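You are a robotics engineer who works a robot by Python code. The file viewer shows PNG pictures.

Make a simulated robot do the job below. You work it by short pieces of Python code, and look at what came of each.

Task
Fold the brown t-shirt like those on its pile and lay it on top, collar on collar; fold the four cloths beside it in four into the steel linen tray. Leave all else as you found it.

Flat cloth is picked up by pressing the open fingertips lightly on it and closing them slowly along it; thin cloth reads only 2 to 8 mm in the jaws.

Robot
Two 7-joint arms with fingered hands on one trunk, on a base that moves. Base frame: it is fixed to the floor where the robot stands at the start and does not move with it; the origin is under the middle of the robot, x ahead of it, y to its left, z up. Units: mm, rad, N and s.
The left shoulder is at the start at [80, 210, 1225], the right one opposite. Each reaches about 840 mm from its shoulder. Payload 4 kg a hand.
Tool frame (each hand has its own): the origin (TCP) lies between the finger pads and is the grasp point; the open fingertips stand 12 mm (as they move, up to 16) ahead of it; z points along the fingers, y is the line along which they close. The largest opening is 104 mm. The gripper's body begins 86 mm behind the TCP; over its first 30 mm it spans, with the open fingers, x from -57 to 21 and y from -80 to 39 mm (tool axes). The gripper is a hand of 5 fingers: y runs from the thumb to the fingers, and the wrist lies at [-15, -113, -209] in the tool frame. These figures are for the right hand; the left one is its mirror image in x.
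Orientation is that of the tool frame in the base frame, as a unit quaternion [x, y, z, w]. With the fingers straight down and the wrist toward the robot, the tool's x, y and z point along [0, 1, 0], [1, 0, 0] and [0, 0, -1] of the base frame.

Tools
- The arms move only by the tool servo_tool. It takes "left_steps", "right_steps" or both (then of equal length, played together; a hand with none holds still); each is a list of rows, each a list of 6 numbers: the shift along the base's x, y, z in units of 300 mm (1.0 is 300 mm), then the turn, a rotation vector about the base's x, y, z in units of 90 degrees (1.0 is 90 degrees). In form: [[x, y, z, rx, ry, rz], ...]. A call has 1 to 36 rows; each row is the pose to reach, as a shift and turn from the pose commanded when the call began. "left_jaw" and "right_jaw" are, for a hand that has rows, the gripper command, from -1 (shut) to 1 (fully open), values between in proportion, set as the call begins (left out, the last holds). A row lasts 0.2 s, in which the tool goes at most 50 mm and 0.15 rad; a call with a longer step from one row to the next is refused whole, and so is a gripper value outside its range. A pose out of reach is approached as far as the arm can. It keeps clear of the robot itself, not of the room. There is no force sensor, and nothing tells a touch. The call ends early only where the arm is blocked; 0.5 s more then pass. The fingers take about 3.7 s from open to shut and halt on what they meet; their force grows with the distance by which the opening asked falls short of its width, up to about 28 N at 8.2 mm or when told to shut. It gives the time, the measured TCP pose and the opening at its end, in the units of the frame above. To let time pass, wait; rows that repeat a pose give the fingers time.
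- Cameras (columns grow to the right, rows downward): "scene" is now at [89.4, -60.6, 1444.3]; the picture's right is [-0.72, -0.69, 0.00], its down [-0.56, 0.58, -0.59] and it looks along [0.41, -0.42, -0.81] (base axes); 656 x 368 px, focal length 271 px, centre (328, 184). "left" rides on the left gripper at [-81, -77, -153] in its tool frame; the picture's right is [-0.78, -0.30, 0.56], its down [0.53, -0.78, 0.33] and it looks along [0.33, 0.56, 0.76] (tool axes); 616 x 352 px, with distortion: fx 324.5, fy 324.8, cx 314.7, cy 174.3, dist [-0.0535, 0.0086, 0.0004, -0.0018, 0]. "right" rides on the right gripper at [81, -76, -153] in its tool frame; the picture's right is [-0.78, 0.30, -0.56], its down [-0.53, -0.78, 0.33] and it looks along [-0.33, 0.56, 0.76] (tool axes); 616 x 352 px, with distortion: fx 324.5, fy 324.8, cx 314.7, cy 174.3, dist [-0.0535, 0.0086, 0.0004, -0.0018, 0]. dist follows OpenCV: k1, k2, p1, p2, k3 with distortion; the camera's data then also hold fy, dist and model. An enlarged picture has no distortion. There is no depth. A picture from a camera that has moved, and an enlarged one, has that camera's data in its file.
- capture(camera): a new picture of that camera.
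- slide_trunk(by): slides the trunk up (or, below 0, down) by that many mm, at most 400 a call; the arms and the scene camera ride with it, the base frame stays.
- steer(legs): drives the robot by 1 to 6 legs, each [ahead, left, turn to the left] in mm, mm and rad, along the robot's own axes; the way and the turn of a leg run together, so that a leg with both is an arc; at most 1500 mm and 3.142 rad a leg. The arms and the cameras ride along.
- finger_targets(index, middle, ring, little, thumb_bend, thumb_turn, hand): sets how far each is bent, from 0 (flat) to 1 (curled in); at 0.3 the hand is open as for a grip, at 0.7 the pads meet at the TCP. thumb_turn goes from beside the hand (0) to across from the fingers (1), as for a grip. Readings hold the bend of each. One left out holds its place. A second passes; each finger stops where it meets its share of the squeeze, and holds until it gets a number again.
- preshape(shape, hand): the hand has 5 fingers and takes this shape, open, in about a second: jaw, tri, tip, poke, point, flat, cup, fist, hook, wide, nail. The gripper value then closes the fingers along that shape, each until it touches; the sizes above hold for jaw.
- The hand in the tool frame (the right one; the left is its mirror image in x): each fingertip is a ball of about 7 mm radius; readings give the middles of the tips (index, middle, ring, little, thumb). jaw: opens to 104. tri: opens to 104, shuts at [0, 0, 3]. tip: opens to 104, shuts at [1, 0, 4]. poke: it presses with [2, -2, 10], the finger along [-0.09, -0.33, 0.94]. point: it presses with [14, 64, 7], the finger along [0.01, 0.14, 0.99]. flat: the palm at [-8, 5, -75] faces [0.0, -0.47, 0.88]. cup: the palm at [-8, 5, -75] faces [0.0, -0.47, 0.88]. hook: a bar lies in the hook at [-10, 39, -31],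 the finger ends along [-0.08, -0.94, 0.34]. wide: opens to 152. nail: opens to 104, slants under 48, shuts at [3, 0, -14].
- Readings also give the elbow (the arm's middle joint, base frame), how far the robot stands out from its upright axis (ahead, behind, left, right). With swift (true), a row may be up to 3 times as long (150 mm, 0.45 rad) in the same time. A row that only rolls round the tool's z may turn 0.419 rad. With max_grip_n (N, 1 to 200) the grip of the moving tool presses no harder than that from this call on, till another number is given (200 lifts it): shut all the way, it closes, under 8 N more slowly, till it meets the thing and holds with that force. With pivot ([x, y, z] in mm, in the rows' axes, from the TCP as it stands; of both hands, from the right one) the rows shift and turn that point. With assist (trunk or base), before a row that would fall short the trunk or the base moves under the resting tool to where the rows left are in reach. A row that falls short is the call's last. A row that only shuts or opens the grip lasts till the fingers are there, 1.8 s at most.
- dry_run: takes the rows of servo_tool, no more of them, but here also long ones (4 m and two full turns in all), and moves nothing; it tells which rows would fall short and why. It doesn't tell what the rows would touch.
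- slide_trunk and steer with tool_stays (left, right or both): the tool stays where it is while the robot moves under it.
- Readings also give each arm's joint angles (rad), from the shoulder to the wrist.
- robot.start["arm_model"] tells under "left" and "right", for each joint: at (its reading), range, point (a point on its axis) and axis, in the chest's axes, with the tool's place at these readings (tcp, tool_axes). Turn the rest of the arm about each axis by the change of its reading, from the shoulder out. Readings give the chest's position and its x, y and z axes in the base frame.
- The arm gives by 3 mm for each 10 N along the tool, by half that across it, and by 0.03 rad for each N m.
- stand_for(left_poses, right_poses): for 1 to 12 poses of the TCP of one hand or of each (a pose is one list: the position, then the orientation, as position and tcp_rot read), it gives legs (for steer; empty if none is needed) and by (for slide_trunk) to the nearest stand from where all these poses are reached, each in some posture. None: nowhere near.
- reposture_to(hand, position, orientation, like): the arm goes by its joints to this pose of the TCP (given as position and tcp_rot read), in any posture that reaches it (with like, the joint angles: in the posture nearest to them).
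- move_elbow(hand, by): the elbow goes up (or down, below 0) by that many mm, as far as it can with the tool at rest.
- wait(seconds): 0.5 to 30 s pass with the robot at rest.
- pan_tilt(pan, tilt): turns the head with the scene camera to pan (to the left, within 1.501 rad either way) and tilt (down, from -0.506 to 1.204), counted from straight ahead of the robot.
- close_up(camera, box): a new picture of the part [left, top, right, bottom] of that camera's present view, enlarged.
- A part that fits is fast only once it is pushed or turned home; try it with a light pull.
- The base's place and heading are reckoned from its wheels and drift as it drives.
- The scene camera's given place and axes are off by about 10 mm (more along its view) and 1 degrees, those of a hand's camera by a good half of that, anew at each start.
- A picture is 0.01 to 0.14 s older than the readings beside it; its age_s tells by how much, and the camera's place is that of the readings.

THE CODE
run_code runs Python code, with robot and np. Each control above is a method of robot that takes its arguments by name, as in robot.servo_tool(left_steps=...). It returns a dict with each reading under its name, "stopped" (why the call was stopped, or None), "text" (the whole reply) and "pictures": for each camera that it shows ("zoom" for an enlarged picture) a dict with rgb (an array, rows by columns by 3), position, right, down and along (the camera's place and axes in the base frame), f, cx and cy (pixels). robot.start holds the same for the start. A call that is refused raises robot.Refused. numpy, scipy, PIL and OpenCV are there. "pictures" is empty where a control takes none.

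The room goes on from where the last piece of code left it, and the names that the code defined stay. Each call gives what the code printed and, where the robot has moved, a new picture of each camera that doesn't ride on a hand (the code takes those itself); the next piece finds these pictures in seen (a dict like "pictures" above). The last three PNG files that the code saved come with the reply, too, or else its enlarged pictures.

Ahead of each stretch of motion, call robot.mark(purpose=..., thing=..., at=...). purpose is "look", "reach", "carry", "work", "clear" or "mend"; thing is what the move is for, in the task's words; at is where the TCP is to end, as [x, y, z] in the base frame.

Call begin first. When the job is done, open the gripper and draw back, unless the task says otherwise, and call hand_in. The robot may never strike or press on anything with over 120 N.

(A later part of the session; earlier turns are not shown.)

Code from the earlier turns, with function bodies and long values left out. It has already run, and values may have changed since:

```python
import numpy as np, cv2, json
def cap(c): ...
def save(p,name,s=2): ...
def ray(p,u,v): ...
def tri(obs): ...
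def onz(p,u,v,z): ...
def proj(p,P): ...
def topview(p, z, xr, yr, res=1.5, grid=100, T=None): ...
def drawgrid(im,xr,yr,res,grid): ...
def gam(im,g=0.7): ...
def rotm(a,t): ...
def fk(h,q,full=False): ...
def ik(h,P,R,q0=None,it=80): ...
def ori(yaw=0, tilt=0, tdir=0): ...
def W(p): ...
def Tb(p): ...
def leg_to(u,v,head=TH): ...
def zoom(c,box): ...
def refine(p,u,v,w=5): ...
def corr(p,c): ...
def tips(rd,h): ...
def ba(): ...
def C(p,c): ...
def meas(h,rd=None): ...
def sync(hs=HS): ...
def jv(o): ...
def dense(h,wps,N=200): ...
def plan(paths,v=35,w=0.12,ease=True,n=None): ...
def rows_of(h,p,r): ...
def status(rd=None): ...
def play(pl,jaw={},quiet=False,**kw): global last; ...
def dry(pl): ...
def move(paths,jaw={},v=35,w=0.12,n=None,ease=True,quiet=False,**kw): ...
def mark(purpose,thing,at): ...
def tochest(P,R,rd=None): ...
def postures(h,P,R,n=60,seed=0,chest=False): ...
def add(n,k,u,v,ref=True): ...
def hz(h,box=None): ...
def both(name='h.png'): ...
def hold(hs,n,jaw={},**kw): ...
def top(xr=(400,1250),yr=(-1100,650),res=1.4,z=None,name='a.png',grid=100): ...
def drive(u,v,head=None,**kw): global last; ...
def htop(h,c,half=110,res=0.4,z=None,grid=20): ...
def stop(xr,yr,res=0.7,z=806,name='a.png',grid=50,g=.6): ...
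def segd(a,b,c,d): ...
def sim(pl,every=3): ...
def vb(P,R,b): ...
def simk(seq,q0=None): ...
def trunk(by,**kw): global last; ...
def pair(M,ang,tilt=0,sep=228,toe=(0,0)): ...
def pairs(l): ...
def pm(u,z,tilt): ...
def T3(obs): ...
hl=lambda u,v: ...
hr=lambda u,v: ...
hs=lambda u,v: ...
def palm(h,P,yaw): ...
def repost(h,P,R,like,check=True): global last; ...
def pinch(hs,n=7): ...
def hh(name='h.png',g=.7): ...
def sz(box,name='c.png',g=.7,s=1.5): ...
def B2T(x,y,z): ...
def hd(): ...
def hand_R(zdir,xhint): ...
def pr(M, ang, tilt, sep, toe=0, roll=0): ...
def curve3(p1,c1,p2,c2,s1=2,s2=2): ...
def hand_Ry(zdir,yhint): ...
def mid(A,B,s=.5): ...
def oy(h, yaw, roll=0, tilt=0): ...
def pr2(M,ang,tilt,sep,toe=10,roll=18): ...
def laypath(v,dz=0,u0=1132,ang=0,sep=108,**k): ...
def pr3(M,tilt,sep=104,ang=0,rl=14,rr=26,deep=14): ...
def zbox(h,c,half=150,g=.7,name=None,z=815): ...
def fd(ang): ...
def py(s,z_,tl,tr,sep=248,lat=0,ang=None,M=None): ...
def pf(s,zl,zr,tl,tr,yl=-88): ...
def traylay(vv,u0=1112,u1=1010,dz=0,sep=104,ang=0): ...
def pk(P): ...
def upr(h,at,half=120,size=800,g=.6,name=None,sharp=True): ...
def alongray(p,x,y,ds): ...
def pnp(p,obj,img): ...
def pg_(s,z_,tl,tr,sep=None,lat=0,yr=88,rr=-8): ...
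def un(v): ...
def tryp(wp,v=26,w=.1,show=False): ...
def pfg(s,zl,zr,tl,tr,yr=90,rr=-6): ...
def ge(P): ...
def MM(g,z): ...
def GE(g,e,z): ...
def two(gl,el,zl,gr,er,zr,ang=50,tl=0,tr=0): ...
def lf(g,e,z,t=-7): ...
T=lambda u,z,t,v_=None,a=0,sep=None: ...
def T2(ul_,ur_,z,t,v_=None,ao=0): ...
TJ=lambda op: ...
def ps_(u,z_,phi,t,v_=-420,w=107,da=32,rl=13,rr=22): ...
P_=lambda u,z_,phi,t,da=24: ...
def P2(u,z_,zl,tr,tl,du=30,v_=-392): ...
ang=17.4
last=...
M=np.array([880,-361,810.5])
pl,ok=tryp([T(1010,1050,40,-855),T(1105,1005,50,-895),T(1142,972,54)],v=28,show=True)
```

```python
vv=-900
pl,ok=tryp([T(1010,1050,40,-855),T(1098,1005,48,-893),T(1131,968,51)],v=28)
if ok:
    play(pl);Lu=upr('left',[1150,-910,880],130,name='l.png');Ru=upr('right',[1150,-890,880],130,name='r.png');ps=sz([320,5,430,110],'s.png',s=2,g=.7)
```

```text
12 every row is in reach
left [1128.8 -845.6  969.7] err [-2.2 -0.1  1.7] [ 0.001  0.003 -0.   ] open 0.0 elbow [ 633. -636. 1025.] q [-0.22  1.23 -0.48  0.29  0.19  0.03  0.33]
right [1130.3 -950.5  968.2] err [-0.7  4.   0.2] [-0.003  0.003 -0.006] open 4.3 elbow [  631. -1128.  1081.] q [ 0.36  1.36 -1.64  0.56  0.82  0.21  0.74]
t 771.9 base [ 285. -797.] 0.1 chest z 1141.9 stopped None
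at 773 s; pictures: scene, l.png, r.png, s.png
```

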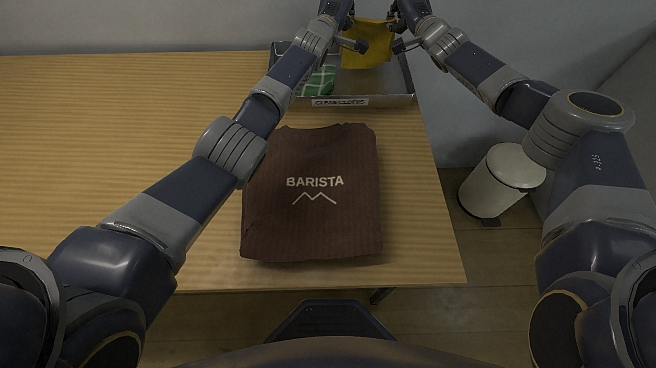

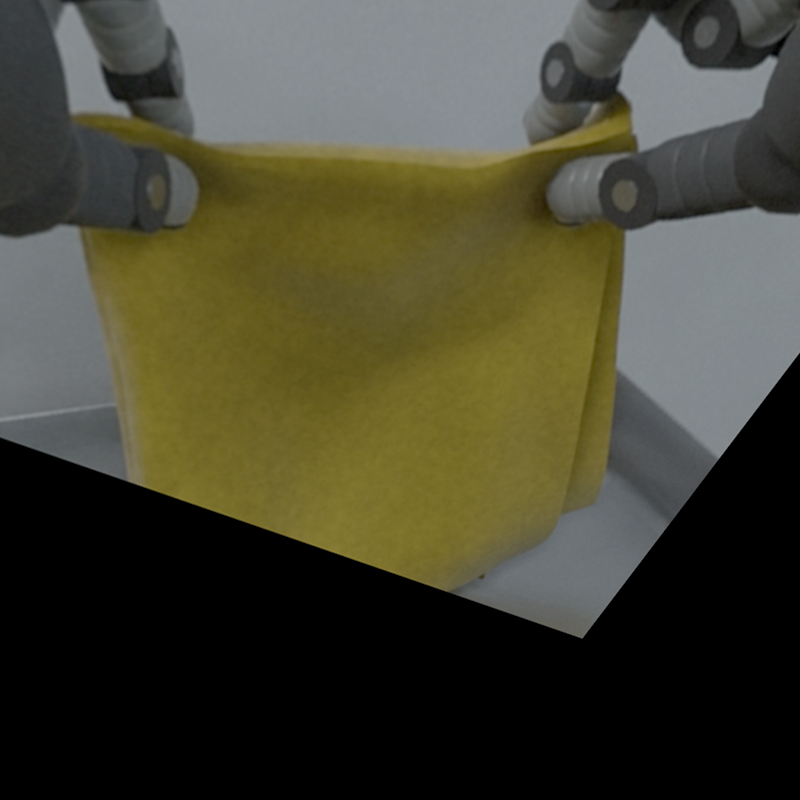

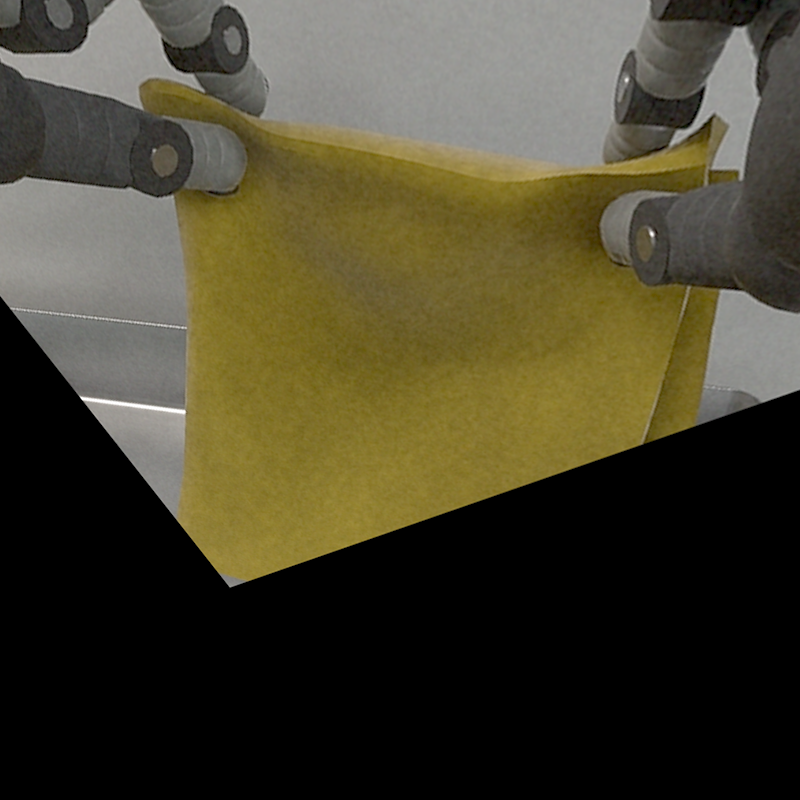

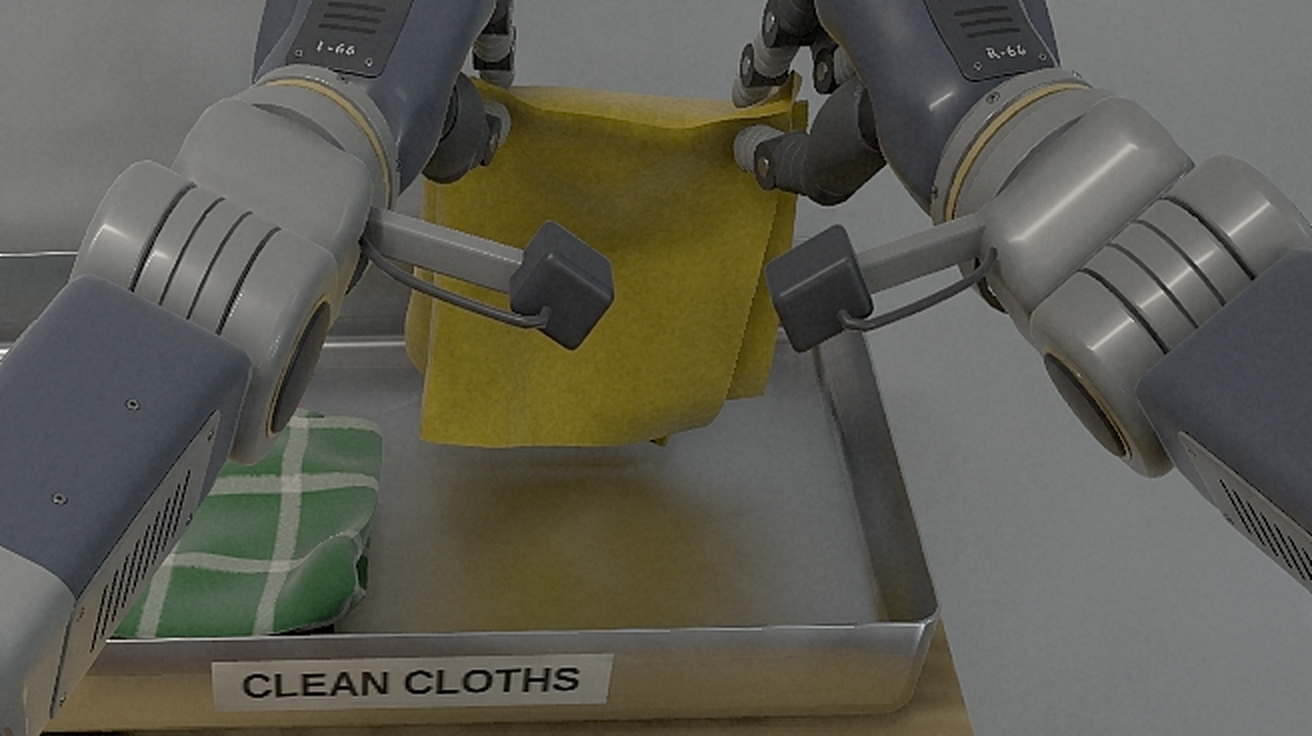

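```python
print('c2',T3([(ps,664/2,445/2),(Lu,483,578)]),'c3',T3([(ps,765/2,395/2),(Lu,597,503)]),'c4',T3([(ps,712/2,428/2),(Lu,548,540)]),'foldend',T3([(ps,421/2,440/2),(Ru,178,560)]))
```

```text
c2 (array([1132.4, -936.5,  812.2]), [0.4, 0.4]) c3 (array([1133.3, -977.7,  837.2]), [0.0, 0.0]) c4 (array([1128. , -956.9,  826.6]), [2.1, 2.1]) foldend (array([1106.5, -825.4,  834.3]), [0.3, 0.3])
at 773 s; pictures: none, as the robot has not moved
```

```python
pl,ok=tryp([T(1120,945,50),T(1090,927,48),T(1056,906,42),T(1028,882,33)],v=16)
if ok:
    play(pl);Lu=upr('left',[1080,-910,840],130,name='l.png');Ru=upr('right',[1080,-890,840],130,name='r.png');ps=sz([320,30,430,110],'s.png',s=2,g=.7)
```

```text
10 every row is in reach
left [1025.8 -846.4  883.6] err [-2.2 -0.9  1.6] [-0.001 -0.002  0.001] open 0.0 elbow [ 567. -627.  927.] q [-0.22  0.84 -0.24  0.91  0.11 -0.5   0.26]
right [1026.9 -951.3  881.7] err [-1.1  3.2 -0.3] [-0.     0.004 -0.005] open 2.5 elbow [  576. -1192.  1041.] q [ 0.65  1.23 -1.58  1.06  0.9  -0.18  0.57]
t 776.7 base [ 285. -797.] 0.1 chest z 1141.9 stopped None
at 777 s; pictures: scene, l.png, r.png, s.png
```

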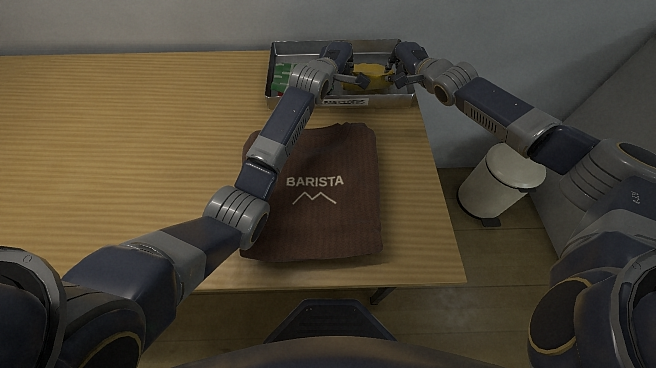

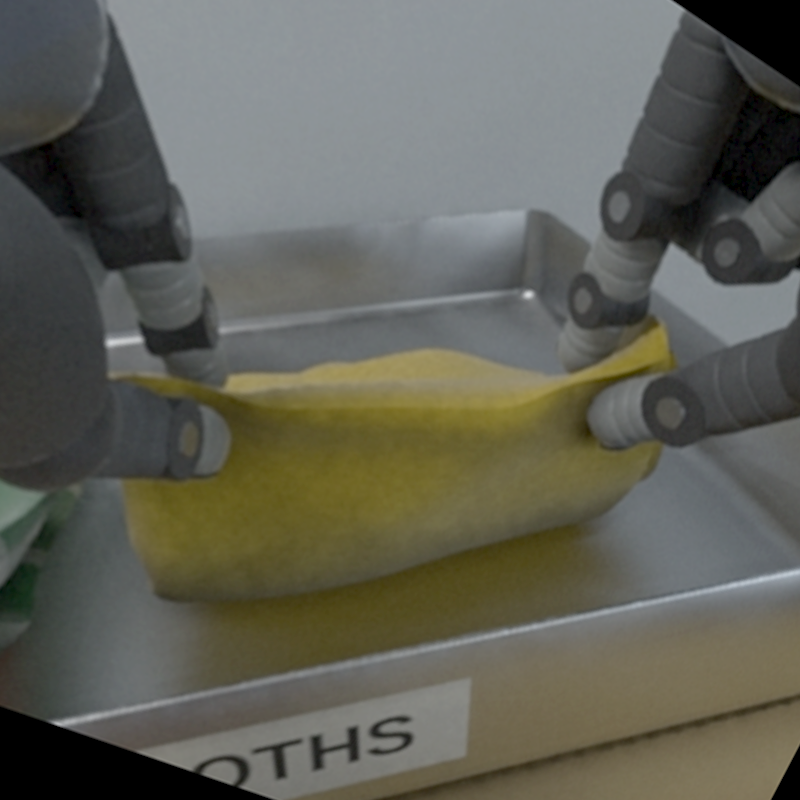

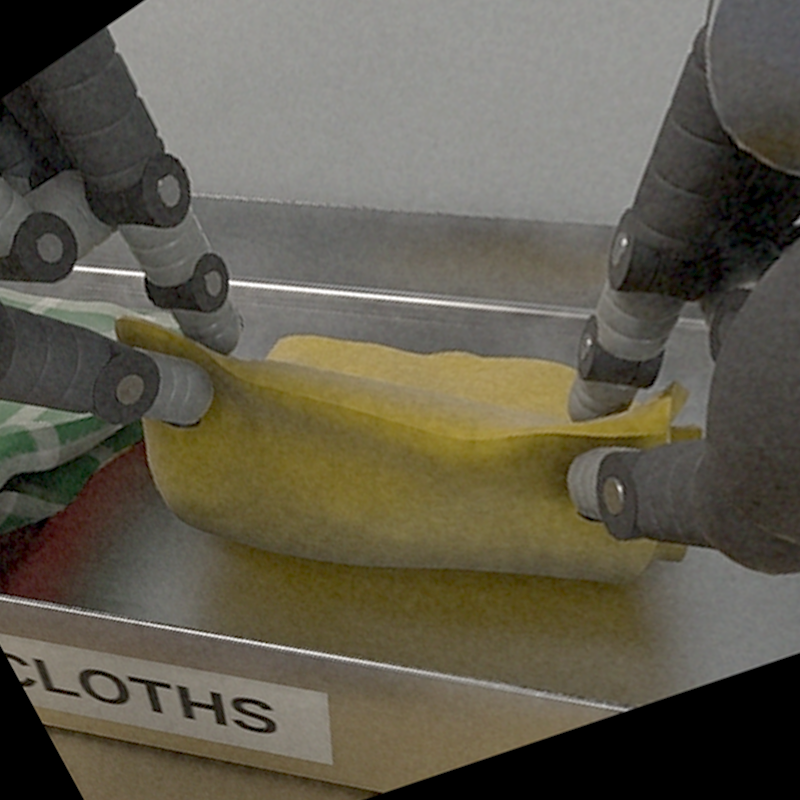

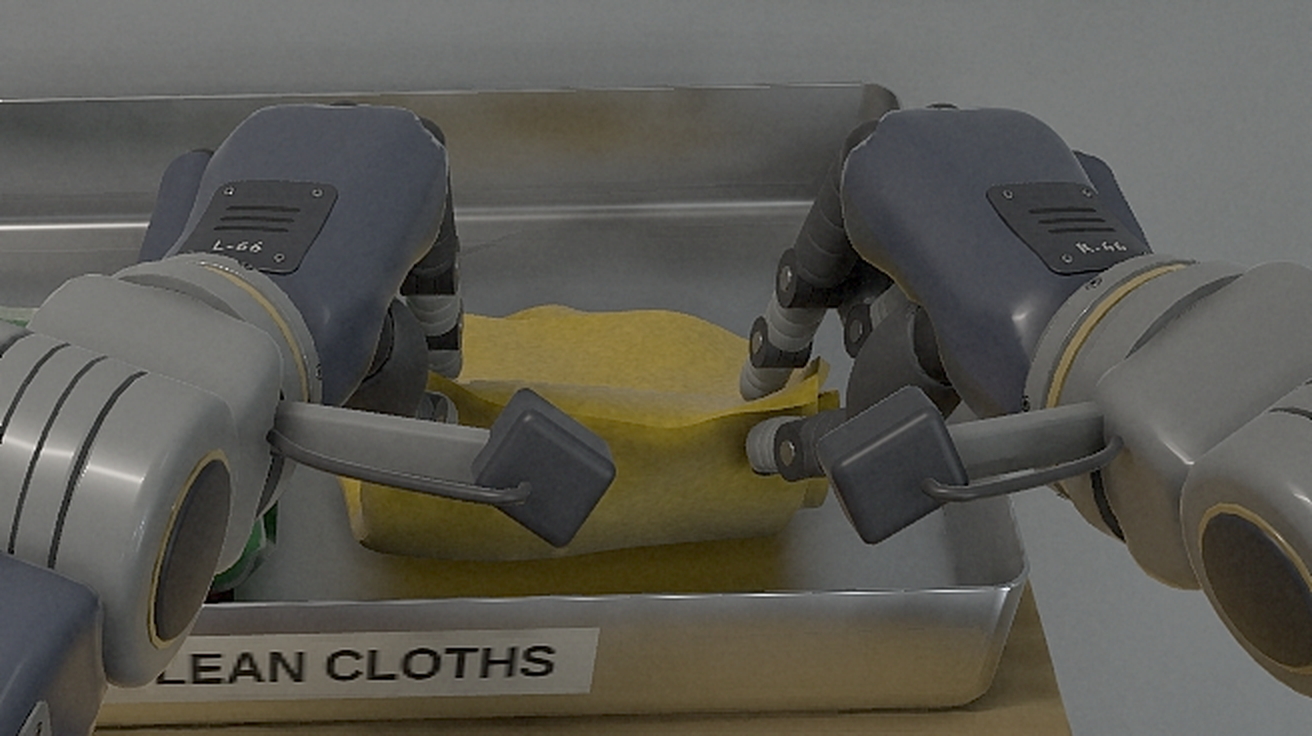

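```python
last=robot.move_elbow(hand='left',by=70);status()
ps=sz([350,55,405,92],'s.png',s=2,g=.8);Lu=upr('left',[1120,-920,815],70,name='l.png',g=.75);Ru=upr('right',[1120,-890,815],80,name='r.png',g=.75)
```

```text
left [1026.5 -845.9  884.5] err [-1.5 -0.4  2.5] [-0.001 -0.004  0.003] open 0.0 elbow [ 620. -537.  999.] q [ 0.11  1.1  -1.23  0.91  0.15 -0.45  1.1 ]
right [1026.5 -950.8  881.5] err [-1.5  3.7 -0.5] [-0.     0.004 -0.005] open 2.5 elbow [  575. -1192.  1040.] q [ 0.65  1.22 -1.58  1.06  0.89 -0.18  0.57]
t 778.4 base [ 285. -797.] 0.1 chest z 1142.0 stopped None
at 779 s; pictures: scene, s.png, l.png, r.png
```

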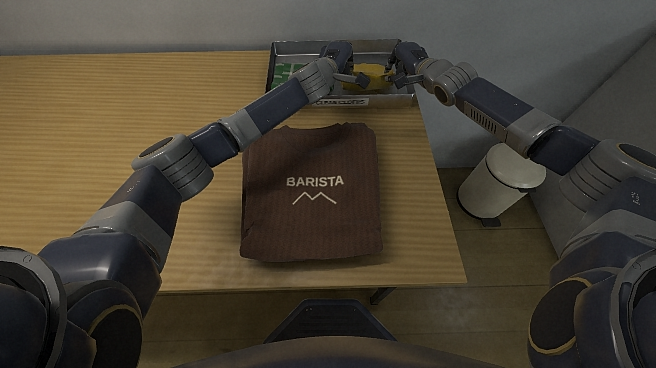

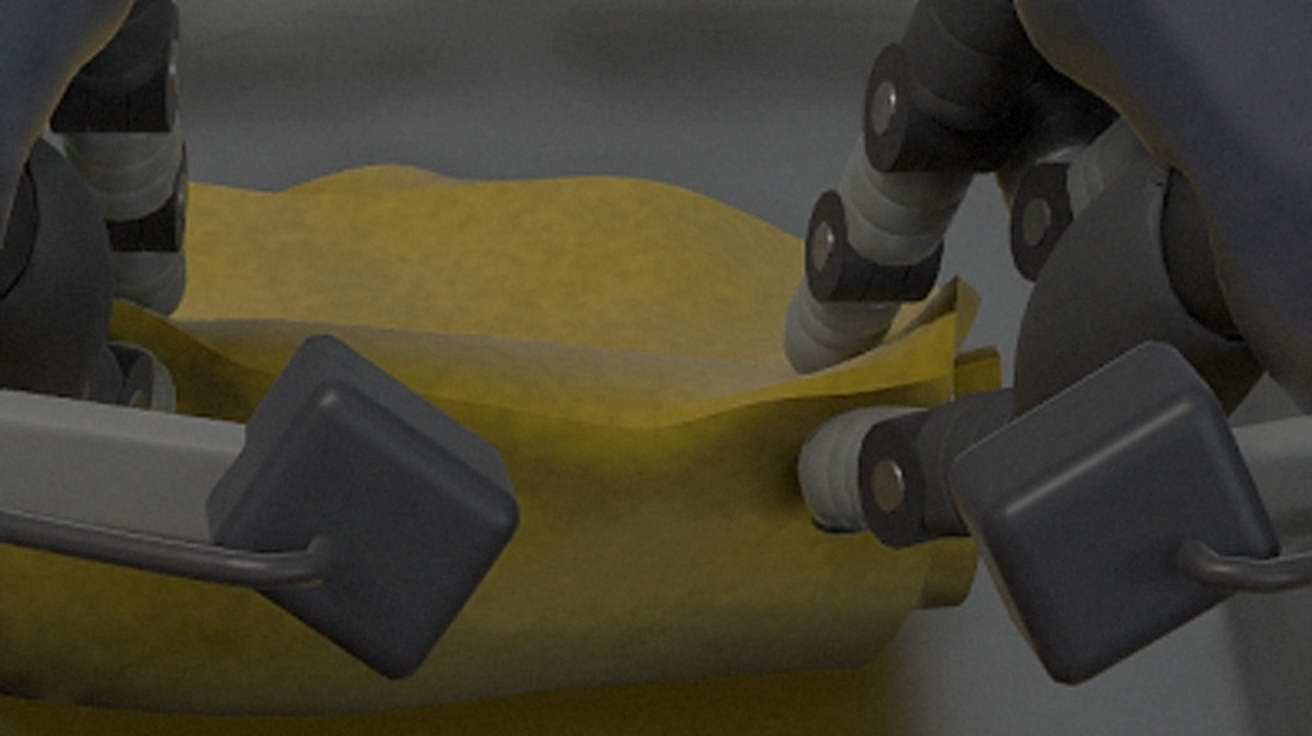

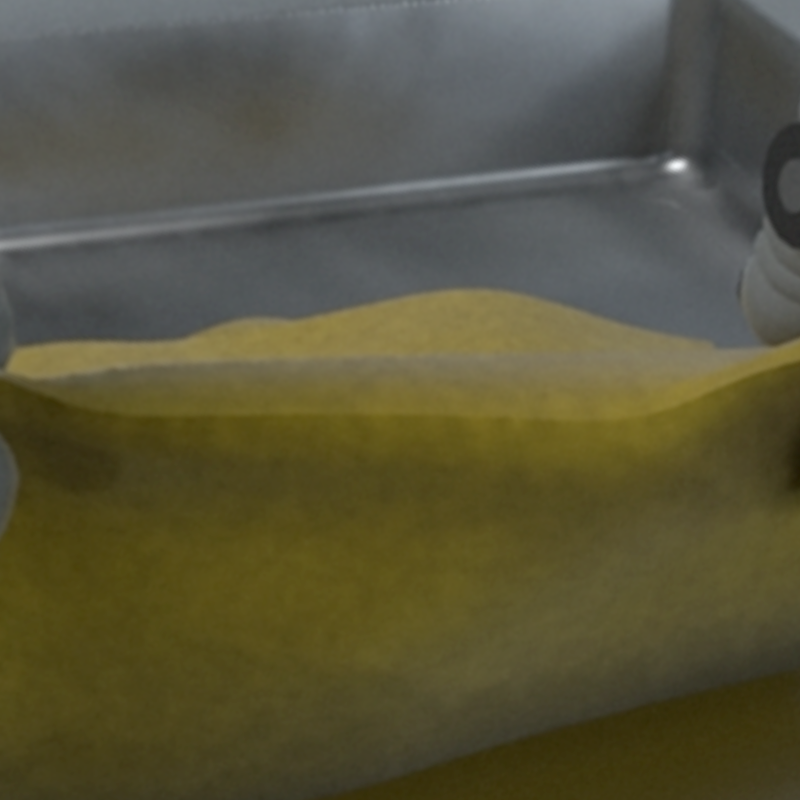

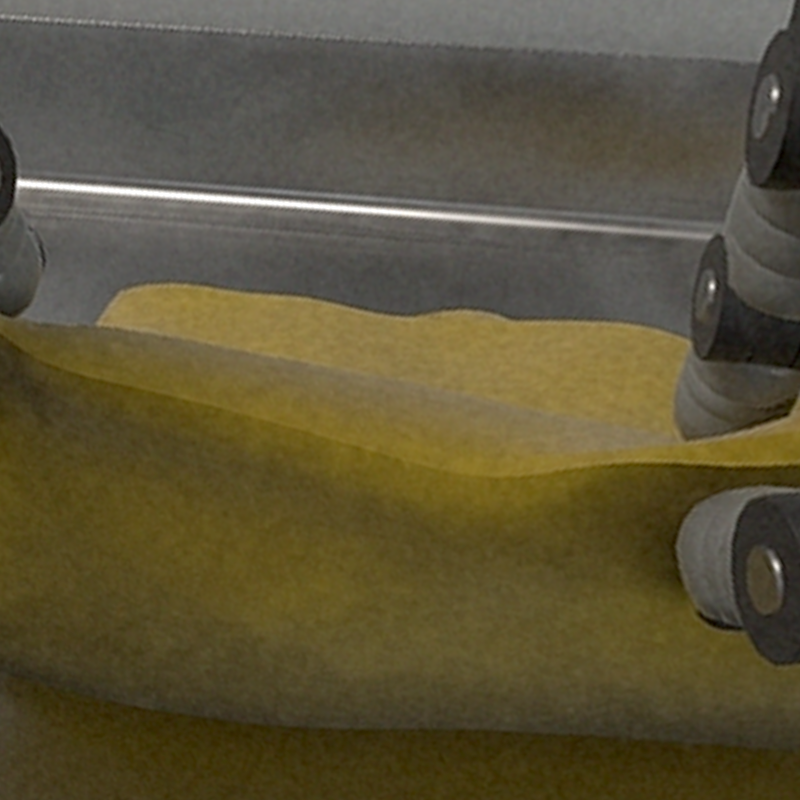

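```python
mark('mend','yellow cloth',[1140,-900,970])
pl,ok=tryp([T2(1055,1058,925,42),T2(1090,1102,965,49),T2(1129,1155,972,53,ao=4)],v=22,show=True)
if ok:
    play(pl);Lu=upr('left',[1150,-930,860],100,name='l.png');ps=sz([335,35,405,85],'s.png',s=2,g=.7)
```

```text
9 every row is in reach
0  l [1032. -846.  890.] e0/0.00 elb[ 340.  255. -140.] q4 0.88 q6 -0.42 | r [1033. -954.  890.] e0/0.00 elb[ 293. -396.  -94.] q4 1.04 q6 -0.14 | gap 29 4 4
3  l [1066. -846.  940.] e0/0.00 elb[ 344.  239. -138.] q4 0.79 q6 -0.31 | r [1071. -954.  940.] e0/0.00 elb[ 307. -381.  -92.] q4 0.93 q6 -0.02 | gap 29 4 4
6  l [1108. -846.  970.] e0/0.00 elb[ 345.  183. -136.] q4 0.51 q6 -0.15 | r [1127. -954.  970.] e0/0.00 elb[ 349. -331.  -41.] q4 0.52 q6 0.31 | gap 29 4 4
8  l [1129. -847.  972.] e0/0.00 elb[ 350.  153. -115.] q4 0.27 q6 -0.14 | r [1155. -953.  972.] e2/0.00 elb[ 369. -265.  -52.] q4 0.05 q6 0.54 | gap 30 4 4
left [1129.9 -848.   972.7] err [ 0.9 -1.   0.7] [-0.006  0.002  0.001] open 0.0 elbow [ 629. -647. 1020.] q [-0.26  1.22 -0.43  0.3  -1.8  -0.12  2.26]
right [1154.2 -950.1  971.9] err [-0.8  2.9 -0.1] [-0.001  0.004 -0.005] open 3.5 elbow [  653. -1069.  1093.] q [ 0.16  1.38 -1.97  0.12  0.8   0.5   1.15]
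t 782.0 base [ 286. -797.] 0.1 chest z 1142.1 stopped None
at 782 s; pictures: scene, l.png, s.png
```

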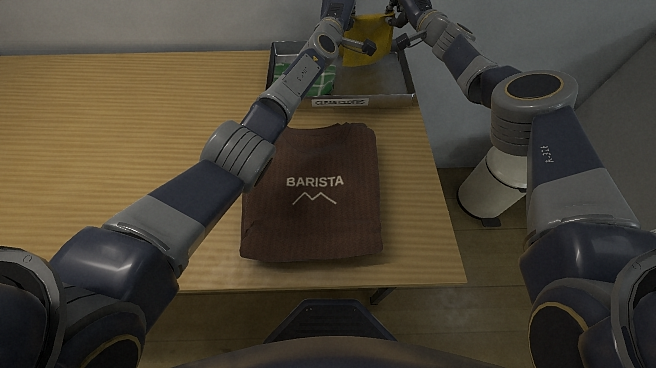

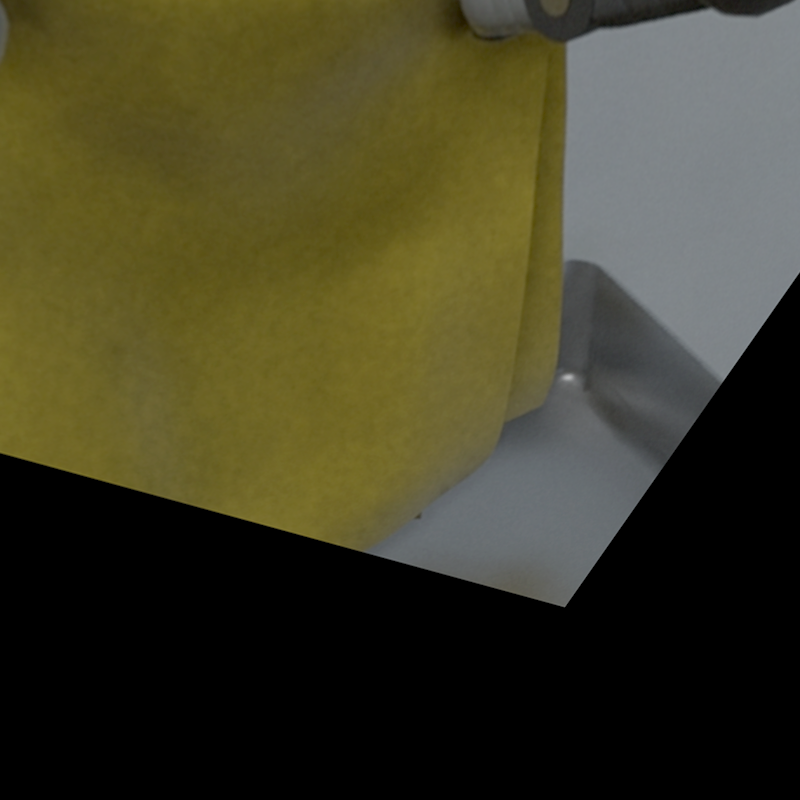

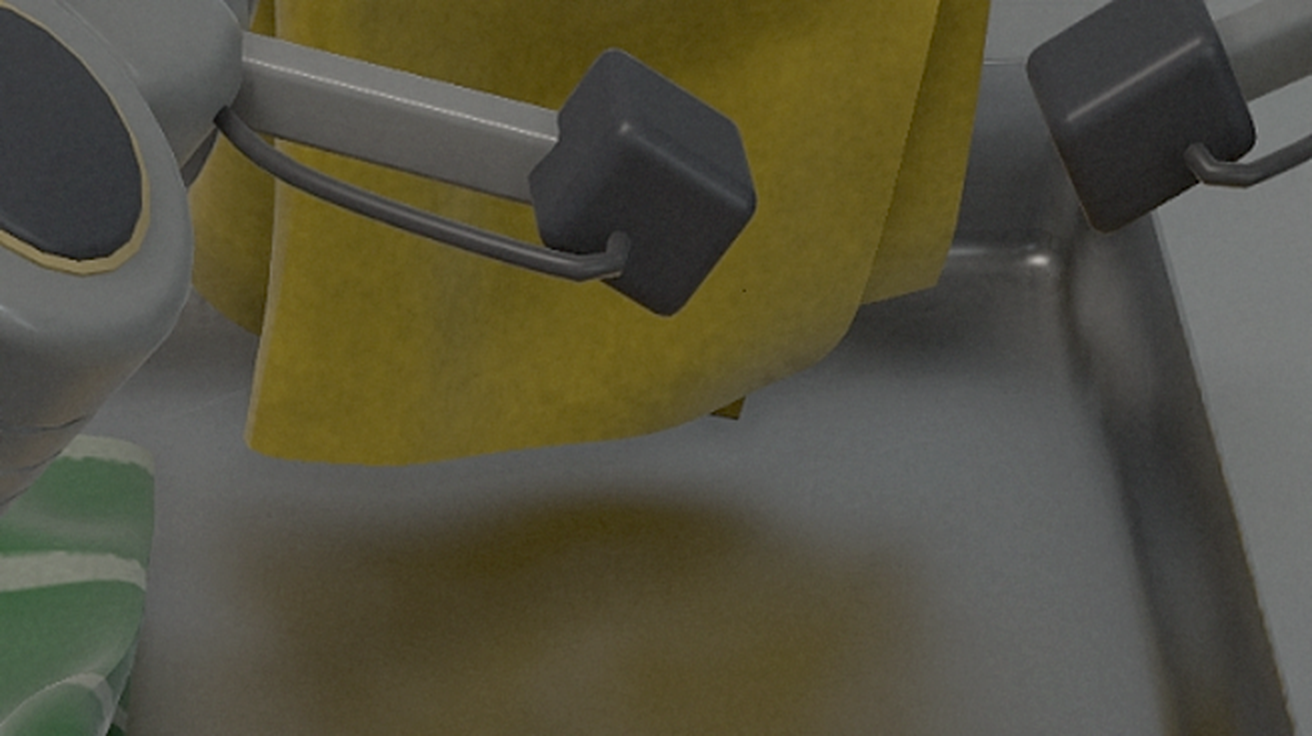

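```python
c2,e=T3([(ps,739/2,419/2),(Lu,419,518)]);print(c2,e,T3([(ps,936/2,286/2),(Lu,546,403)]))
dz=c2[2]-804
pl,ok=tryp([T2(1124,1146,972-dz+2,52,ao=3),T2(1110,1122,972-dz-5,51,ao=2),T2(1098,1104,972-dz-10,50,ao=1)],v=12,show=True)
if ok and 5<dz<25:
    play(pl);Lu=upr('left',[1130,-930,850],100,name='l.png');ps=sz([335,40,405,90],'s.png',s=2,g=.7)
```

```text
[1159.1 -937.8  811.7] [0.5, 0.5] (array([1161.3, -975.1,  842.6]), [0.8, 0.8])
6 every row is in reach
0  l [1127. -847.  969.] e0/0.00 elb[ 346.  151. -123.] q4 0.30 q6 -0.10 | r [1151. -953.  969.] e0/0.00 elb[ 367. -276.  -50.] q4 0.13 q6 0.50 | gap 30 4 4
3  l [1108. -846.  958.] e0/0.00 elb[ 311.   94. -149.] q4 0.49 q6 0.13 | r [1118. -954.  958.] e0/0.00 elb[ 342. -341.  -54.] q4 0.59 q6 0.28 | gap 29 4 4
5  l [1098. -846.  954.] e0/0.00 elb[ 302.   82. -155.] q4 0.57 q6 0.19 | r [1104. -954.  954.] e0/0.00 elb[ 330. -358.  -68.] q4 0.71 q6 0.20 | gap 29 4 4
left [1096.1 -846.1  957.1] err [-1.9 -0.5  2.8] [ 0.001 -0.002  0.007] open 0.0 elbow [ 579. -724.  989.] q [-0.52  1.09  0.7   0.61 -2.54  0.21  2.  ]
right [1103.4 -950.4  953.9] err [-0.6  4.  -0.4] [-0.004  0.006  0.002] open 3.4 elbow [  615. -1154.  1070.] q [ 0.47  1.32 -1.62  0.73  0.92  0.17  0.58]
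t 786.1 base [ 285. -797.] 0.1 chest z 1142.6 stopped None
at 787 s; pictures: scene, l.png, s.png
```

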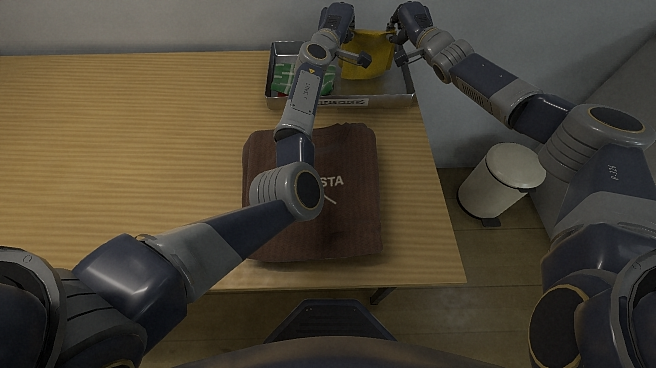

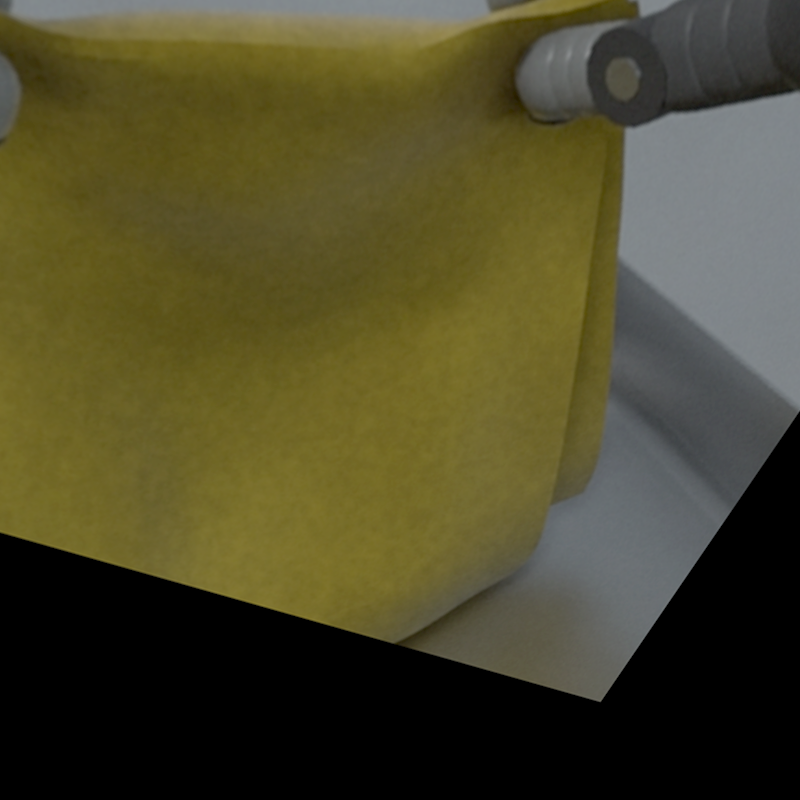

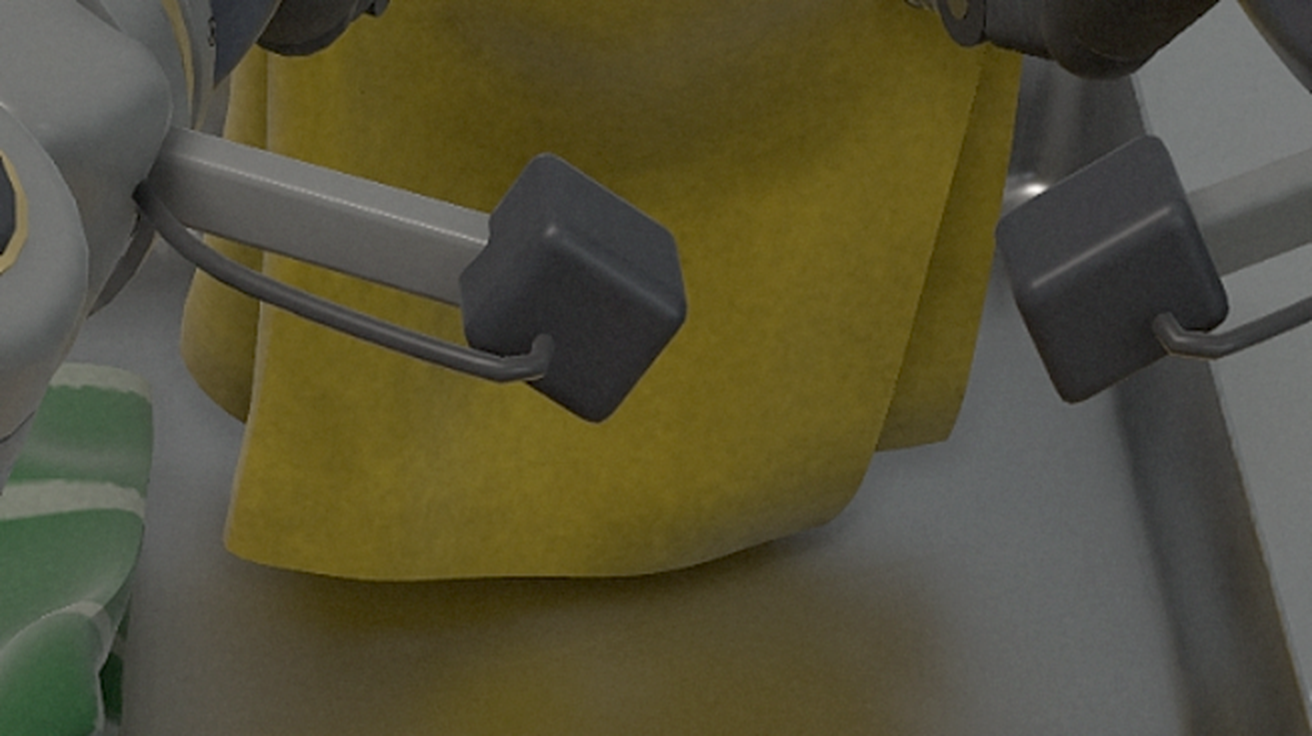

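```python
wp=[T(1078,936,48),T(1050,908,42),T(1024,881,33),T(1008,860,21)]
pl,ok=tryp(wp,v=14,show=False);sim(pl,2)
for tz in (1142,1180,1210):
    simk([((285,-797,0.1,tz),d_) for d_ in [T(1050,908,42),T(1024,881,33),T(1008,860,21)]])
```

```text
12 left hand would fall short: row 7, 8, 9, 10, 11, 12 (row 7: joint 5 at its end (1 is at the shoulder); short by 6.0 mm and 0.052 rad; another posture of the arm reaches the last pose; with assist the robot looks for a place from which the rows are in reach)
0  l [1095. -846.  951.] e0/0.00 elb[ 298.   77. -155.] q4 0.59 q6 0.21 | r [1099. -954.  951.] e0/0.00 elb[ 326. -361.  -75.] q4 0.74 q6 0.17 | gap 29 4 4
2  l [1080. -846.  938.] e0/0.00 elb[ 285.   69. -165.] q4 0.68 q6 0.27 | r [1080. -954.  938.] e0/0.00 elb[ 308. -372. -104.] q4 0.86 q6 0.07 | gap 29 4 4
4  l [1061. -846.  919.] e0/0.00 elb[ 270.   54. -170.] q4 0.78 q6 0.34 | r [1061. -954.  919.] e0/0.00 elb[ 296. -380. -117.] q4 0.95 q6 -0.02 | gap 29 4 4
6  l [1042. -846.  900.] e4/0.03 elb[ 260.   62. -187.] q4 0.84 q6 0.40 | r [1042. -954.  900.] e0/0.00 elb[ 287. -388. -120.] q4 1.02 q6 -0.11 | gap 29 4 4
8  l [1024. -846.  881.] e8/0.06 elb[ 276.  144. -216.] q4 0.87 q6 0.48 | r [1024. -954.  881.] e0/0.00 elb[ 286. -396. -110.] q4 1.06 q6 -0.19 | gap 29 4 4
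10  l [1011. -846.  864.] e11/0.08 elb[ 284.  139. -207.] q4 0.83 q6 0.65 | r [1011. -954.  864.] e0/0.00 elb[ 299. -398.  -75.] q4 1.04 q6 -0.28 | gap 29 4 4
11  l [1008. -846.  860.] e12/0.09 elb[ 286.  138. -204.] q4 0.81 q6 0.68 | r [1008. -954.  860.] e0/0.00 elb[ 301. -397.  -72.] q4 1.03 q6 -0.32 | gap 29 4 4
(285, -797, 0.1, 1142)  l [ 765.  -50. -234.] e1/0.01 elb[ 262.   34. -159.] q4 0.82 q6 0.39 | r [ 765. -159. -234.] e0/0.00 elb[ 292. -383. -119.] q4 0.98 q6 -0.06 | gap 29 4 4
(285, -797, 0.1, 1142)  l [ 739.  -50. -261.] e8/0.06 elb[ 275.  144. -217.] q4 0.87 q6 0.48 | r [ 739. -159. -261.] e0/0.00 elb[ 289. -396. -104.] q4 1.06 q6 -0.17 | gap 29 4 4
(285, -797, 0.1, 1142)  l [ 723.  -50. -282.] e12/0.09 elb[ 286.  138. -204.] q4 0.81 q6 0.68 | r [ 723. -159. -282.] e0/0.00 elb[ 305. -395.  -62.] q4 1.02 q6 -0.28 | gap 29 4 4
(285, -797, 0.1, 1180)  l [ 765.  -50. -272.] e0/0.00 elb[ 262.   65. -188.] q4 0.73 q6 0.29 | r [ 765. -159. -272.] e0/0.00 elb[ 292. -374. -131.] q4 0.90 q6 0.04 | gap 29 4 4
(285, -797, 0.1, 1180)  l [ 739.  -50. -299.] e5/0.04 elb[ 270.  145. -222.] q4 0.79 q6 0.38 | r [ 739. -159. -299.] e0/0.00 elb[ 290. -387. -117.] q4 0.98 q6 -0.08 | gap 29 4 4
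(285, -797, 0.1, 1180)  l [ 723.  -50. -320.] e10/0.07 elb[ 281.  139. -210.] q4 0.73 q6 0.58 | r [ 723. -159. -320.] e0/0.00 elb[ 343. -350.   11.] q4 0.95 q6 0.11 | gap 29 4 4
(285, -797, 0.1, 1210)  l [ 765.  -50. -302.] e0/0.00 elb[ 265.   85. -199.] q4 0.64 q6 0.21 | r [ 765. -159. -302.] e0/0.00 elb[ 295. -365. -138.] q4 0.82 q6 0.12 | gap 29 4 4
(285, -797, 0.1, 1210)  l [ 739.  -50. -329.] e2/0.01 elb[ 252.   67. -199.] q4 0.72 q6 0.35 | r [ 739. -159. -329.] e0/0.00 elb[ 293. -378. -124.] q4 0.90 q6 -0.00 | gap 29 4 4
(285, -797, 0.1, 1210)  l [ 723.  -50. -350.] e7/0.05 elb[ 278.  138. -212.] q4 0.66 q6 0.50 | r [ 723. -159. -350.] e0/0.00 elb[ 340. -354.  -25.] q4 0.87 q6 0.10 | gap 29 4 4
at 787 s; pictures: scene
```

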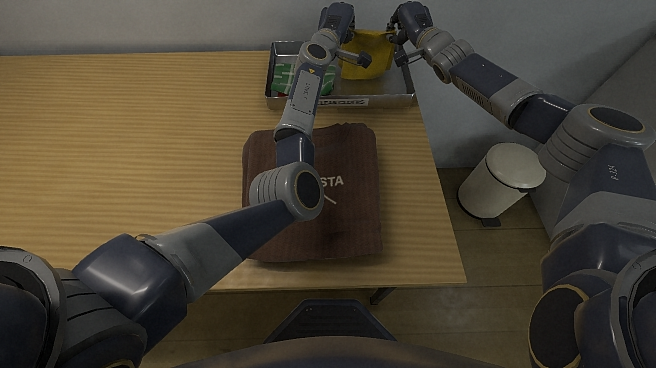

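```python
def TL_(u,z,t,rl=18,toe=10,tl=None):
    o=T(u,z,t);o['left']=(o['left'][0],rotm([0,1,0],-np.radians(t if tl is None else tl))@oy('left',-toe,rl));return o
for rl,toe in ((26,10),(32,10),(26,20)):
    wp=[TL_(1078,936,48,(18+rl)/2,toe),TL_(1050,908,42,rl,toe),TL_(1024,881,33,rl,toe),TL_(1008,860,23,rl,toe)]
    print(rl,toe);pl,ok=tryp(wp,v=14);sim(pl,4)
```

```text
26 10
12 every row is in reach
0  l [1095. -846.  952.] e0/0.00 elb[ 299.   79. -155.] q4 0.59 q6 0.22 | r [1100. -954.  952.] e0/0.00 elb[ 326. -361.  -75.] q4 0.74 q6 0.17 | gap 31 4 4
4  l [1062. -846.  920.] e0/0.00 elb[ 280.   76. -177.] q4 0.74 q6 0.41 | r [1062. -954.  920.] e0/0.00 elb[ 296. -380. -117.] q4 0.95 q6 -0.02 | gap 48 4 4
8  l [1025. -846.  883.] e0/0.00 elb[ 263.   70. -190.] q4 0.86 q6 0.58 | r [1025. -954.  883.] e0/0.00 elb[ 286. -396. -111.] q4 1.06 q6 -0.19 | gap 53 4 4
11  l [1008. -846.  860.] e0/0.00 elb[ 276.  125. -209.] q4 0.86 q6 0.68 | r [1008. -954.  860.] e0/0.00 elb[ 297. -399.  -79.] q4 1.05 q6 -0.29 | gap 53 4 4
32 10
12 every row is in reach
0  l [1095. -846.  952.] e0/0.00 elb[ 300.   80. -155.] q4 0.59 q6 0.23 | r [1100. -954.  952.] e0/0.00 elb[ 326. -361.  -75.] q4 0.74 q6 0.17 | gap 32 4 4
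4  l [1062. -846.  920.] e0/0.00 elb[ 288.   90. -177.] q4 0.70 q6 0.47 | r [1062. -954.  920.] e0/0.00 elb[ 296. -380. -117.] q4 0.95 q6 -0.02 | gap 53 3 3
8  l [1025. -846.  883.] e0/0.00 elb[ 272.   87. -193.] q4 0.82 q6 0.63 | r [1025. -954.  883.] e0/0.00 elb[ 286. -396. -111.] q4 1.06 q6 -0.19 | gap 53 3 3
11  l [1008. -846.  860.] e0/0.00 elb[ 275.   86. -190.] q4 0.82 q6 0.75 | r [1008. -954.  860.] e0/0.00 elb[ 297. -399.  -79.] q4 1.05 q6 -0.29 | gap 53 3 3
26 20
12 every row is in reach
0  l [1095. -846.  952.] e0/0.00 elb[ 301.   80. -154.] q4 0.59 q6 0.24 | r [1100. -954.  952.] e0/0.00 elb[ 326. -361.  -75.] q4 0.74 q6 0.17 | gap 33 4 4
4  l [1062. -846.  920.] e0/0.00 elb[ 297.   91. -168.] q4 0.69 q6 0.54 | r [1062. -954.  920.] e0/0.00 elb[ 296. -380. -117.] q4 0.95 q6 -0.02 | gap 53 3 3
8  l [1025. -846.  883.] e0/0.00 elb[ 283.   87. -182.] q4 0.79 q6 0.70 | r [1025. -954.  883.] e0/0.00 elb[ 286. -396. -111.] q4 1.06 q6 -0.19 | gap 53 3 3
11  l [1008. -846.  860.] e0/0.00 elb[ 290.  103. -184.] q4 0.76 q6 0.81 | r [1008. -954.  860.] e0/0.00 elb[ 297. -399.  -79.] q4 1.05 q6 -0.29 | gap 53 3 3
at 787 s; pictures: scene
```

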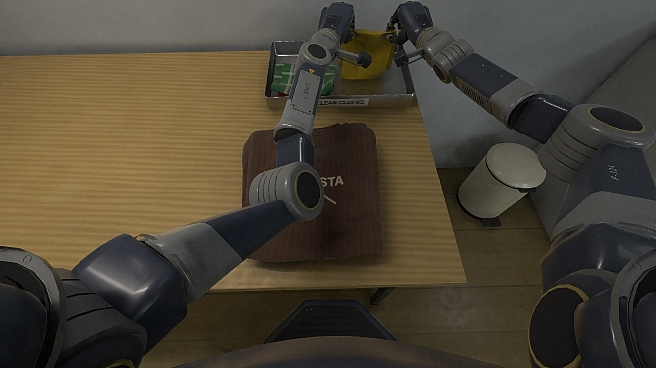

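```python
mark('carry','yellow cloth',[1008,-900,858])
pl,ok=tryp([TL_(1079,936,48,22,12),TL_(1054,912,43,26,14)],v=14)
if ok:
    play(pl)
    trunk(1205-last['chest position'][2],tool_stays='both')
    pl,ok=tryp([TL_(1028,884,34,27,14),TL_(1010,862,24,27,14)],v=14,show=True)
    if ok:
        play(pl);Lu=upr('left',[1090,-910,820],110,name='l.png');Ru=upr('right',[1090,-890,820],110,name='r.png');ps=sz([330,60,410,120],'s.png',s=2,g=.7)
```

```text
6 every row is in reach
left [1052.  -846.1  914.1] err [-2.  -0.6  2.1] [-0.001  0.004  0.006] open 0.0 elbow [ 563. -717.  963.] q [-0.52  0.98  0.72  0.78 -2.6   0.52  2.16]
right [1053.  -950.7  911.9] err [-1.   3.8 -0.1] [-0.     0.005 -0.005] open 2.9 elbow [  573. -1174.  1009.] q [ 0.6   1.12 -1.38  1.    0.84 -0.09  0.37]
t 789.1 base [ 285. -797.] 0.1 chest z 1142.6 stopped None
left [1052.1 -846.8  913. ] err [-1.9 -1.3  1. ] [-0.001  0.004  0.006] open 0.0 elbow [ 563. -703. 1016.] q [-0.47  0.94  0.71  0.6  -2.27  0.43  1.81]
right [1052.4 -951.   911.3] err [-1.6  3.5 -0.7] [-0.     0.005 -0.005] open 2.9 elbow [  576. -1161.  1060.] q [ 0.56  1.07 -1.49  0.86  0.94  0.08  0.31]
t 790.8 base [ 285. -797.] 0.1 chest z 1204.6 stopped None
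6 every row is in reach
0  l [1050. -846.  908.] e0/0.00 elb[ 283.   95. -187.] q4 0.58 q6 0.43 | r [1050. -954.  908.] e0/0.00 elb[ 294. -369. -134.] q4 0.85 q6 0.10 | gap 53 3 3
3  l [1021. -846.  876.] e0/0.00 elb[ 273.   92. -195.] q4 0.66 q6 0.54 | r [1021. -954.  876.] e0/0.00 elb[ 297. -383. -110.] q4 0.92 q6 -0.04 | gap 53 3 3
5  l [1010. -846.  862.] e0/0.00 elb[ 276.   91. -192.] q4 0.65 q6 0.61 | r [1010. -954.  862.] e0/0.00 elb[ 319. -378.  -62.] q4 0.92 q6 -0.00 | gap 53 3 3
left [1007.8 -846.8  864. ] err [-2.2 -1.3  2. ] [0.003 0.005 0.005] open 0.0 elbow [ 554. -702. 1007.] q [-0.49  0.9   0.68  0.69 -2.8   0.62  2.51]
right [1009.4 -952.1  861.6] err [-0.6  2.4 -0.4] [-0.006  0.006  0.001] open 1.8 elbow [  595. -1178.  1123.] q [ 0.58  1.27 -1.87  0.93  1.29 -0.08  0.46]
t 792.7 base [ 286. -797.] 0.1 chest z 1204.8 stopped None
at 793 s; pictures: scene, l.png, r.png, s.png
```

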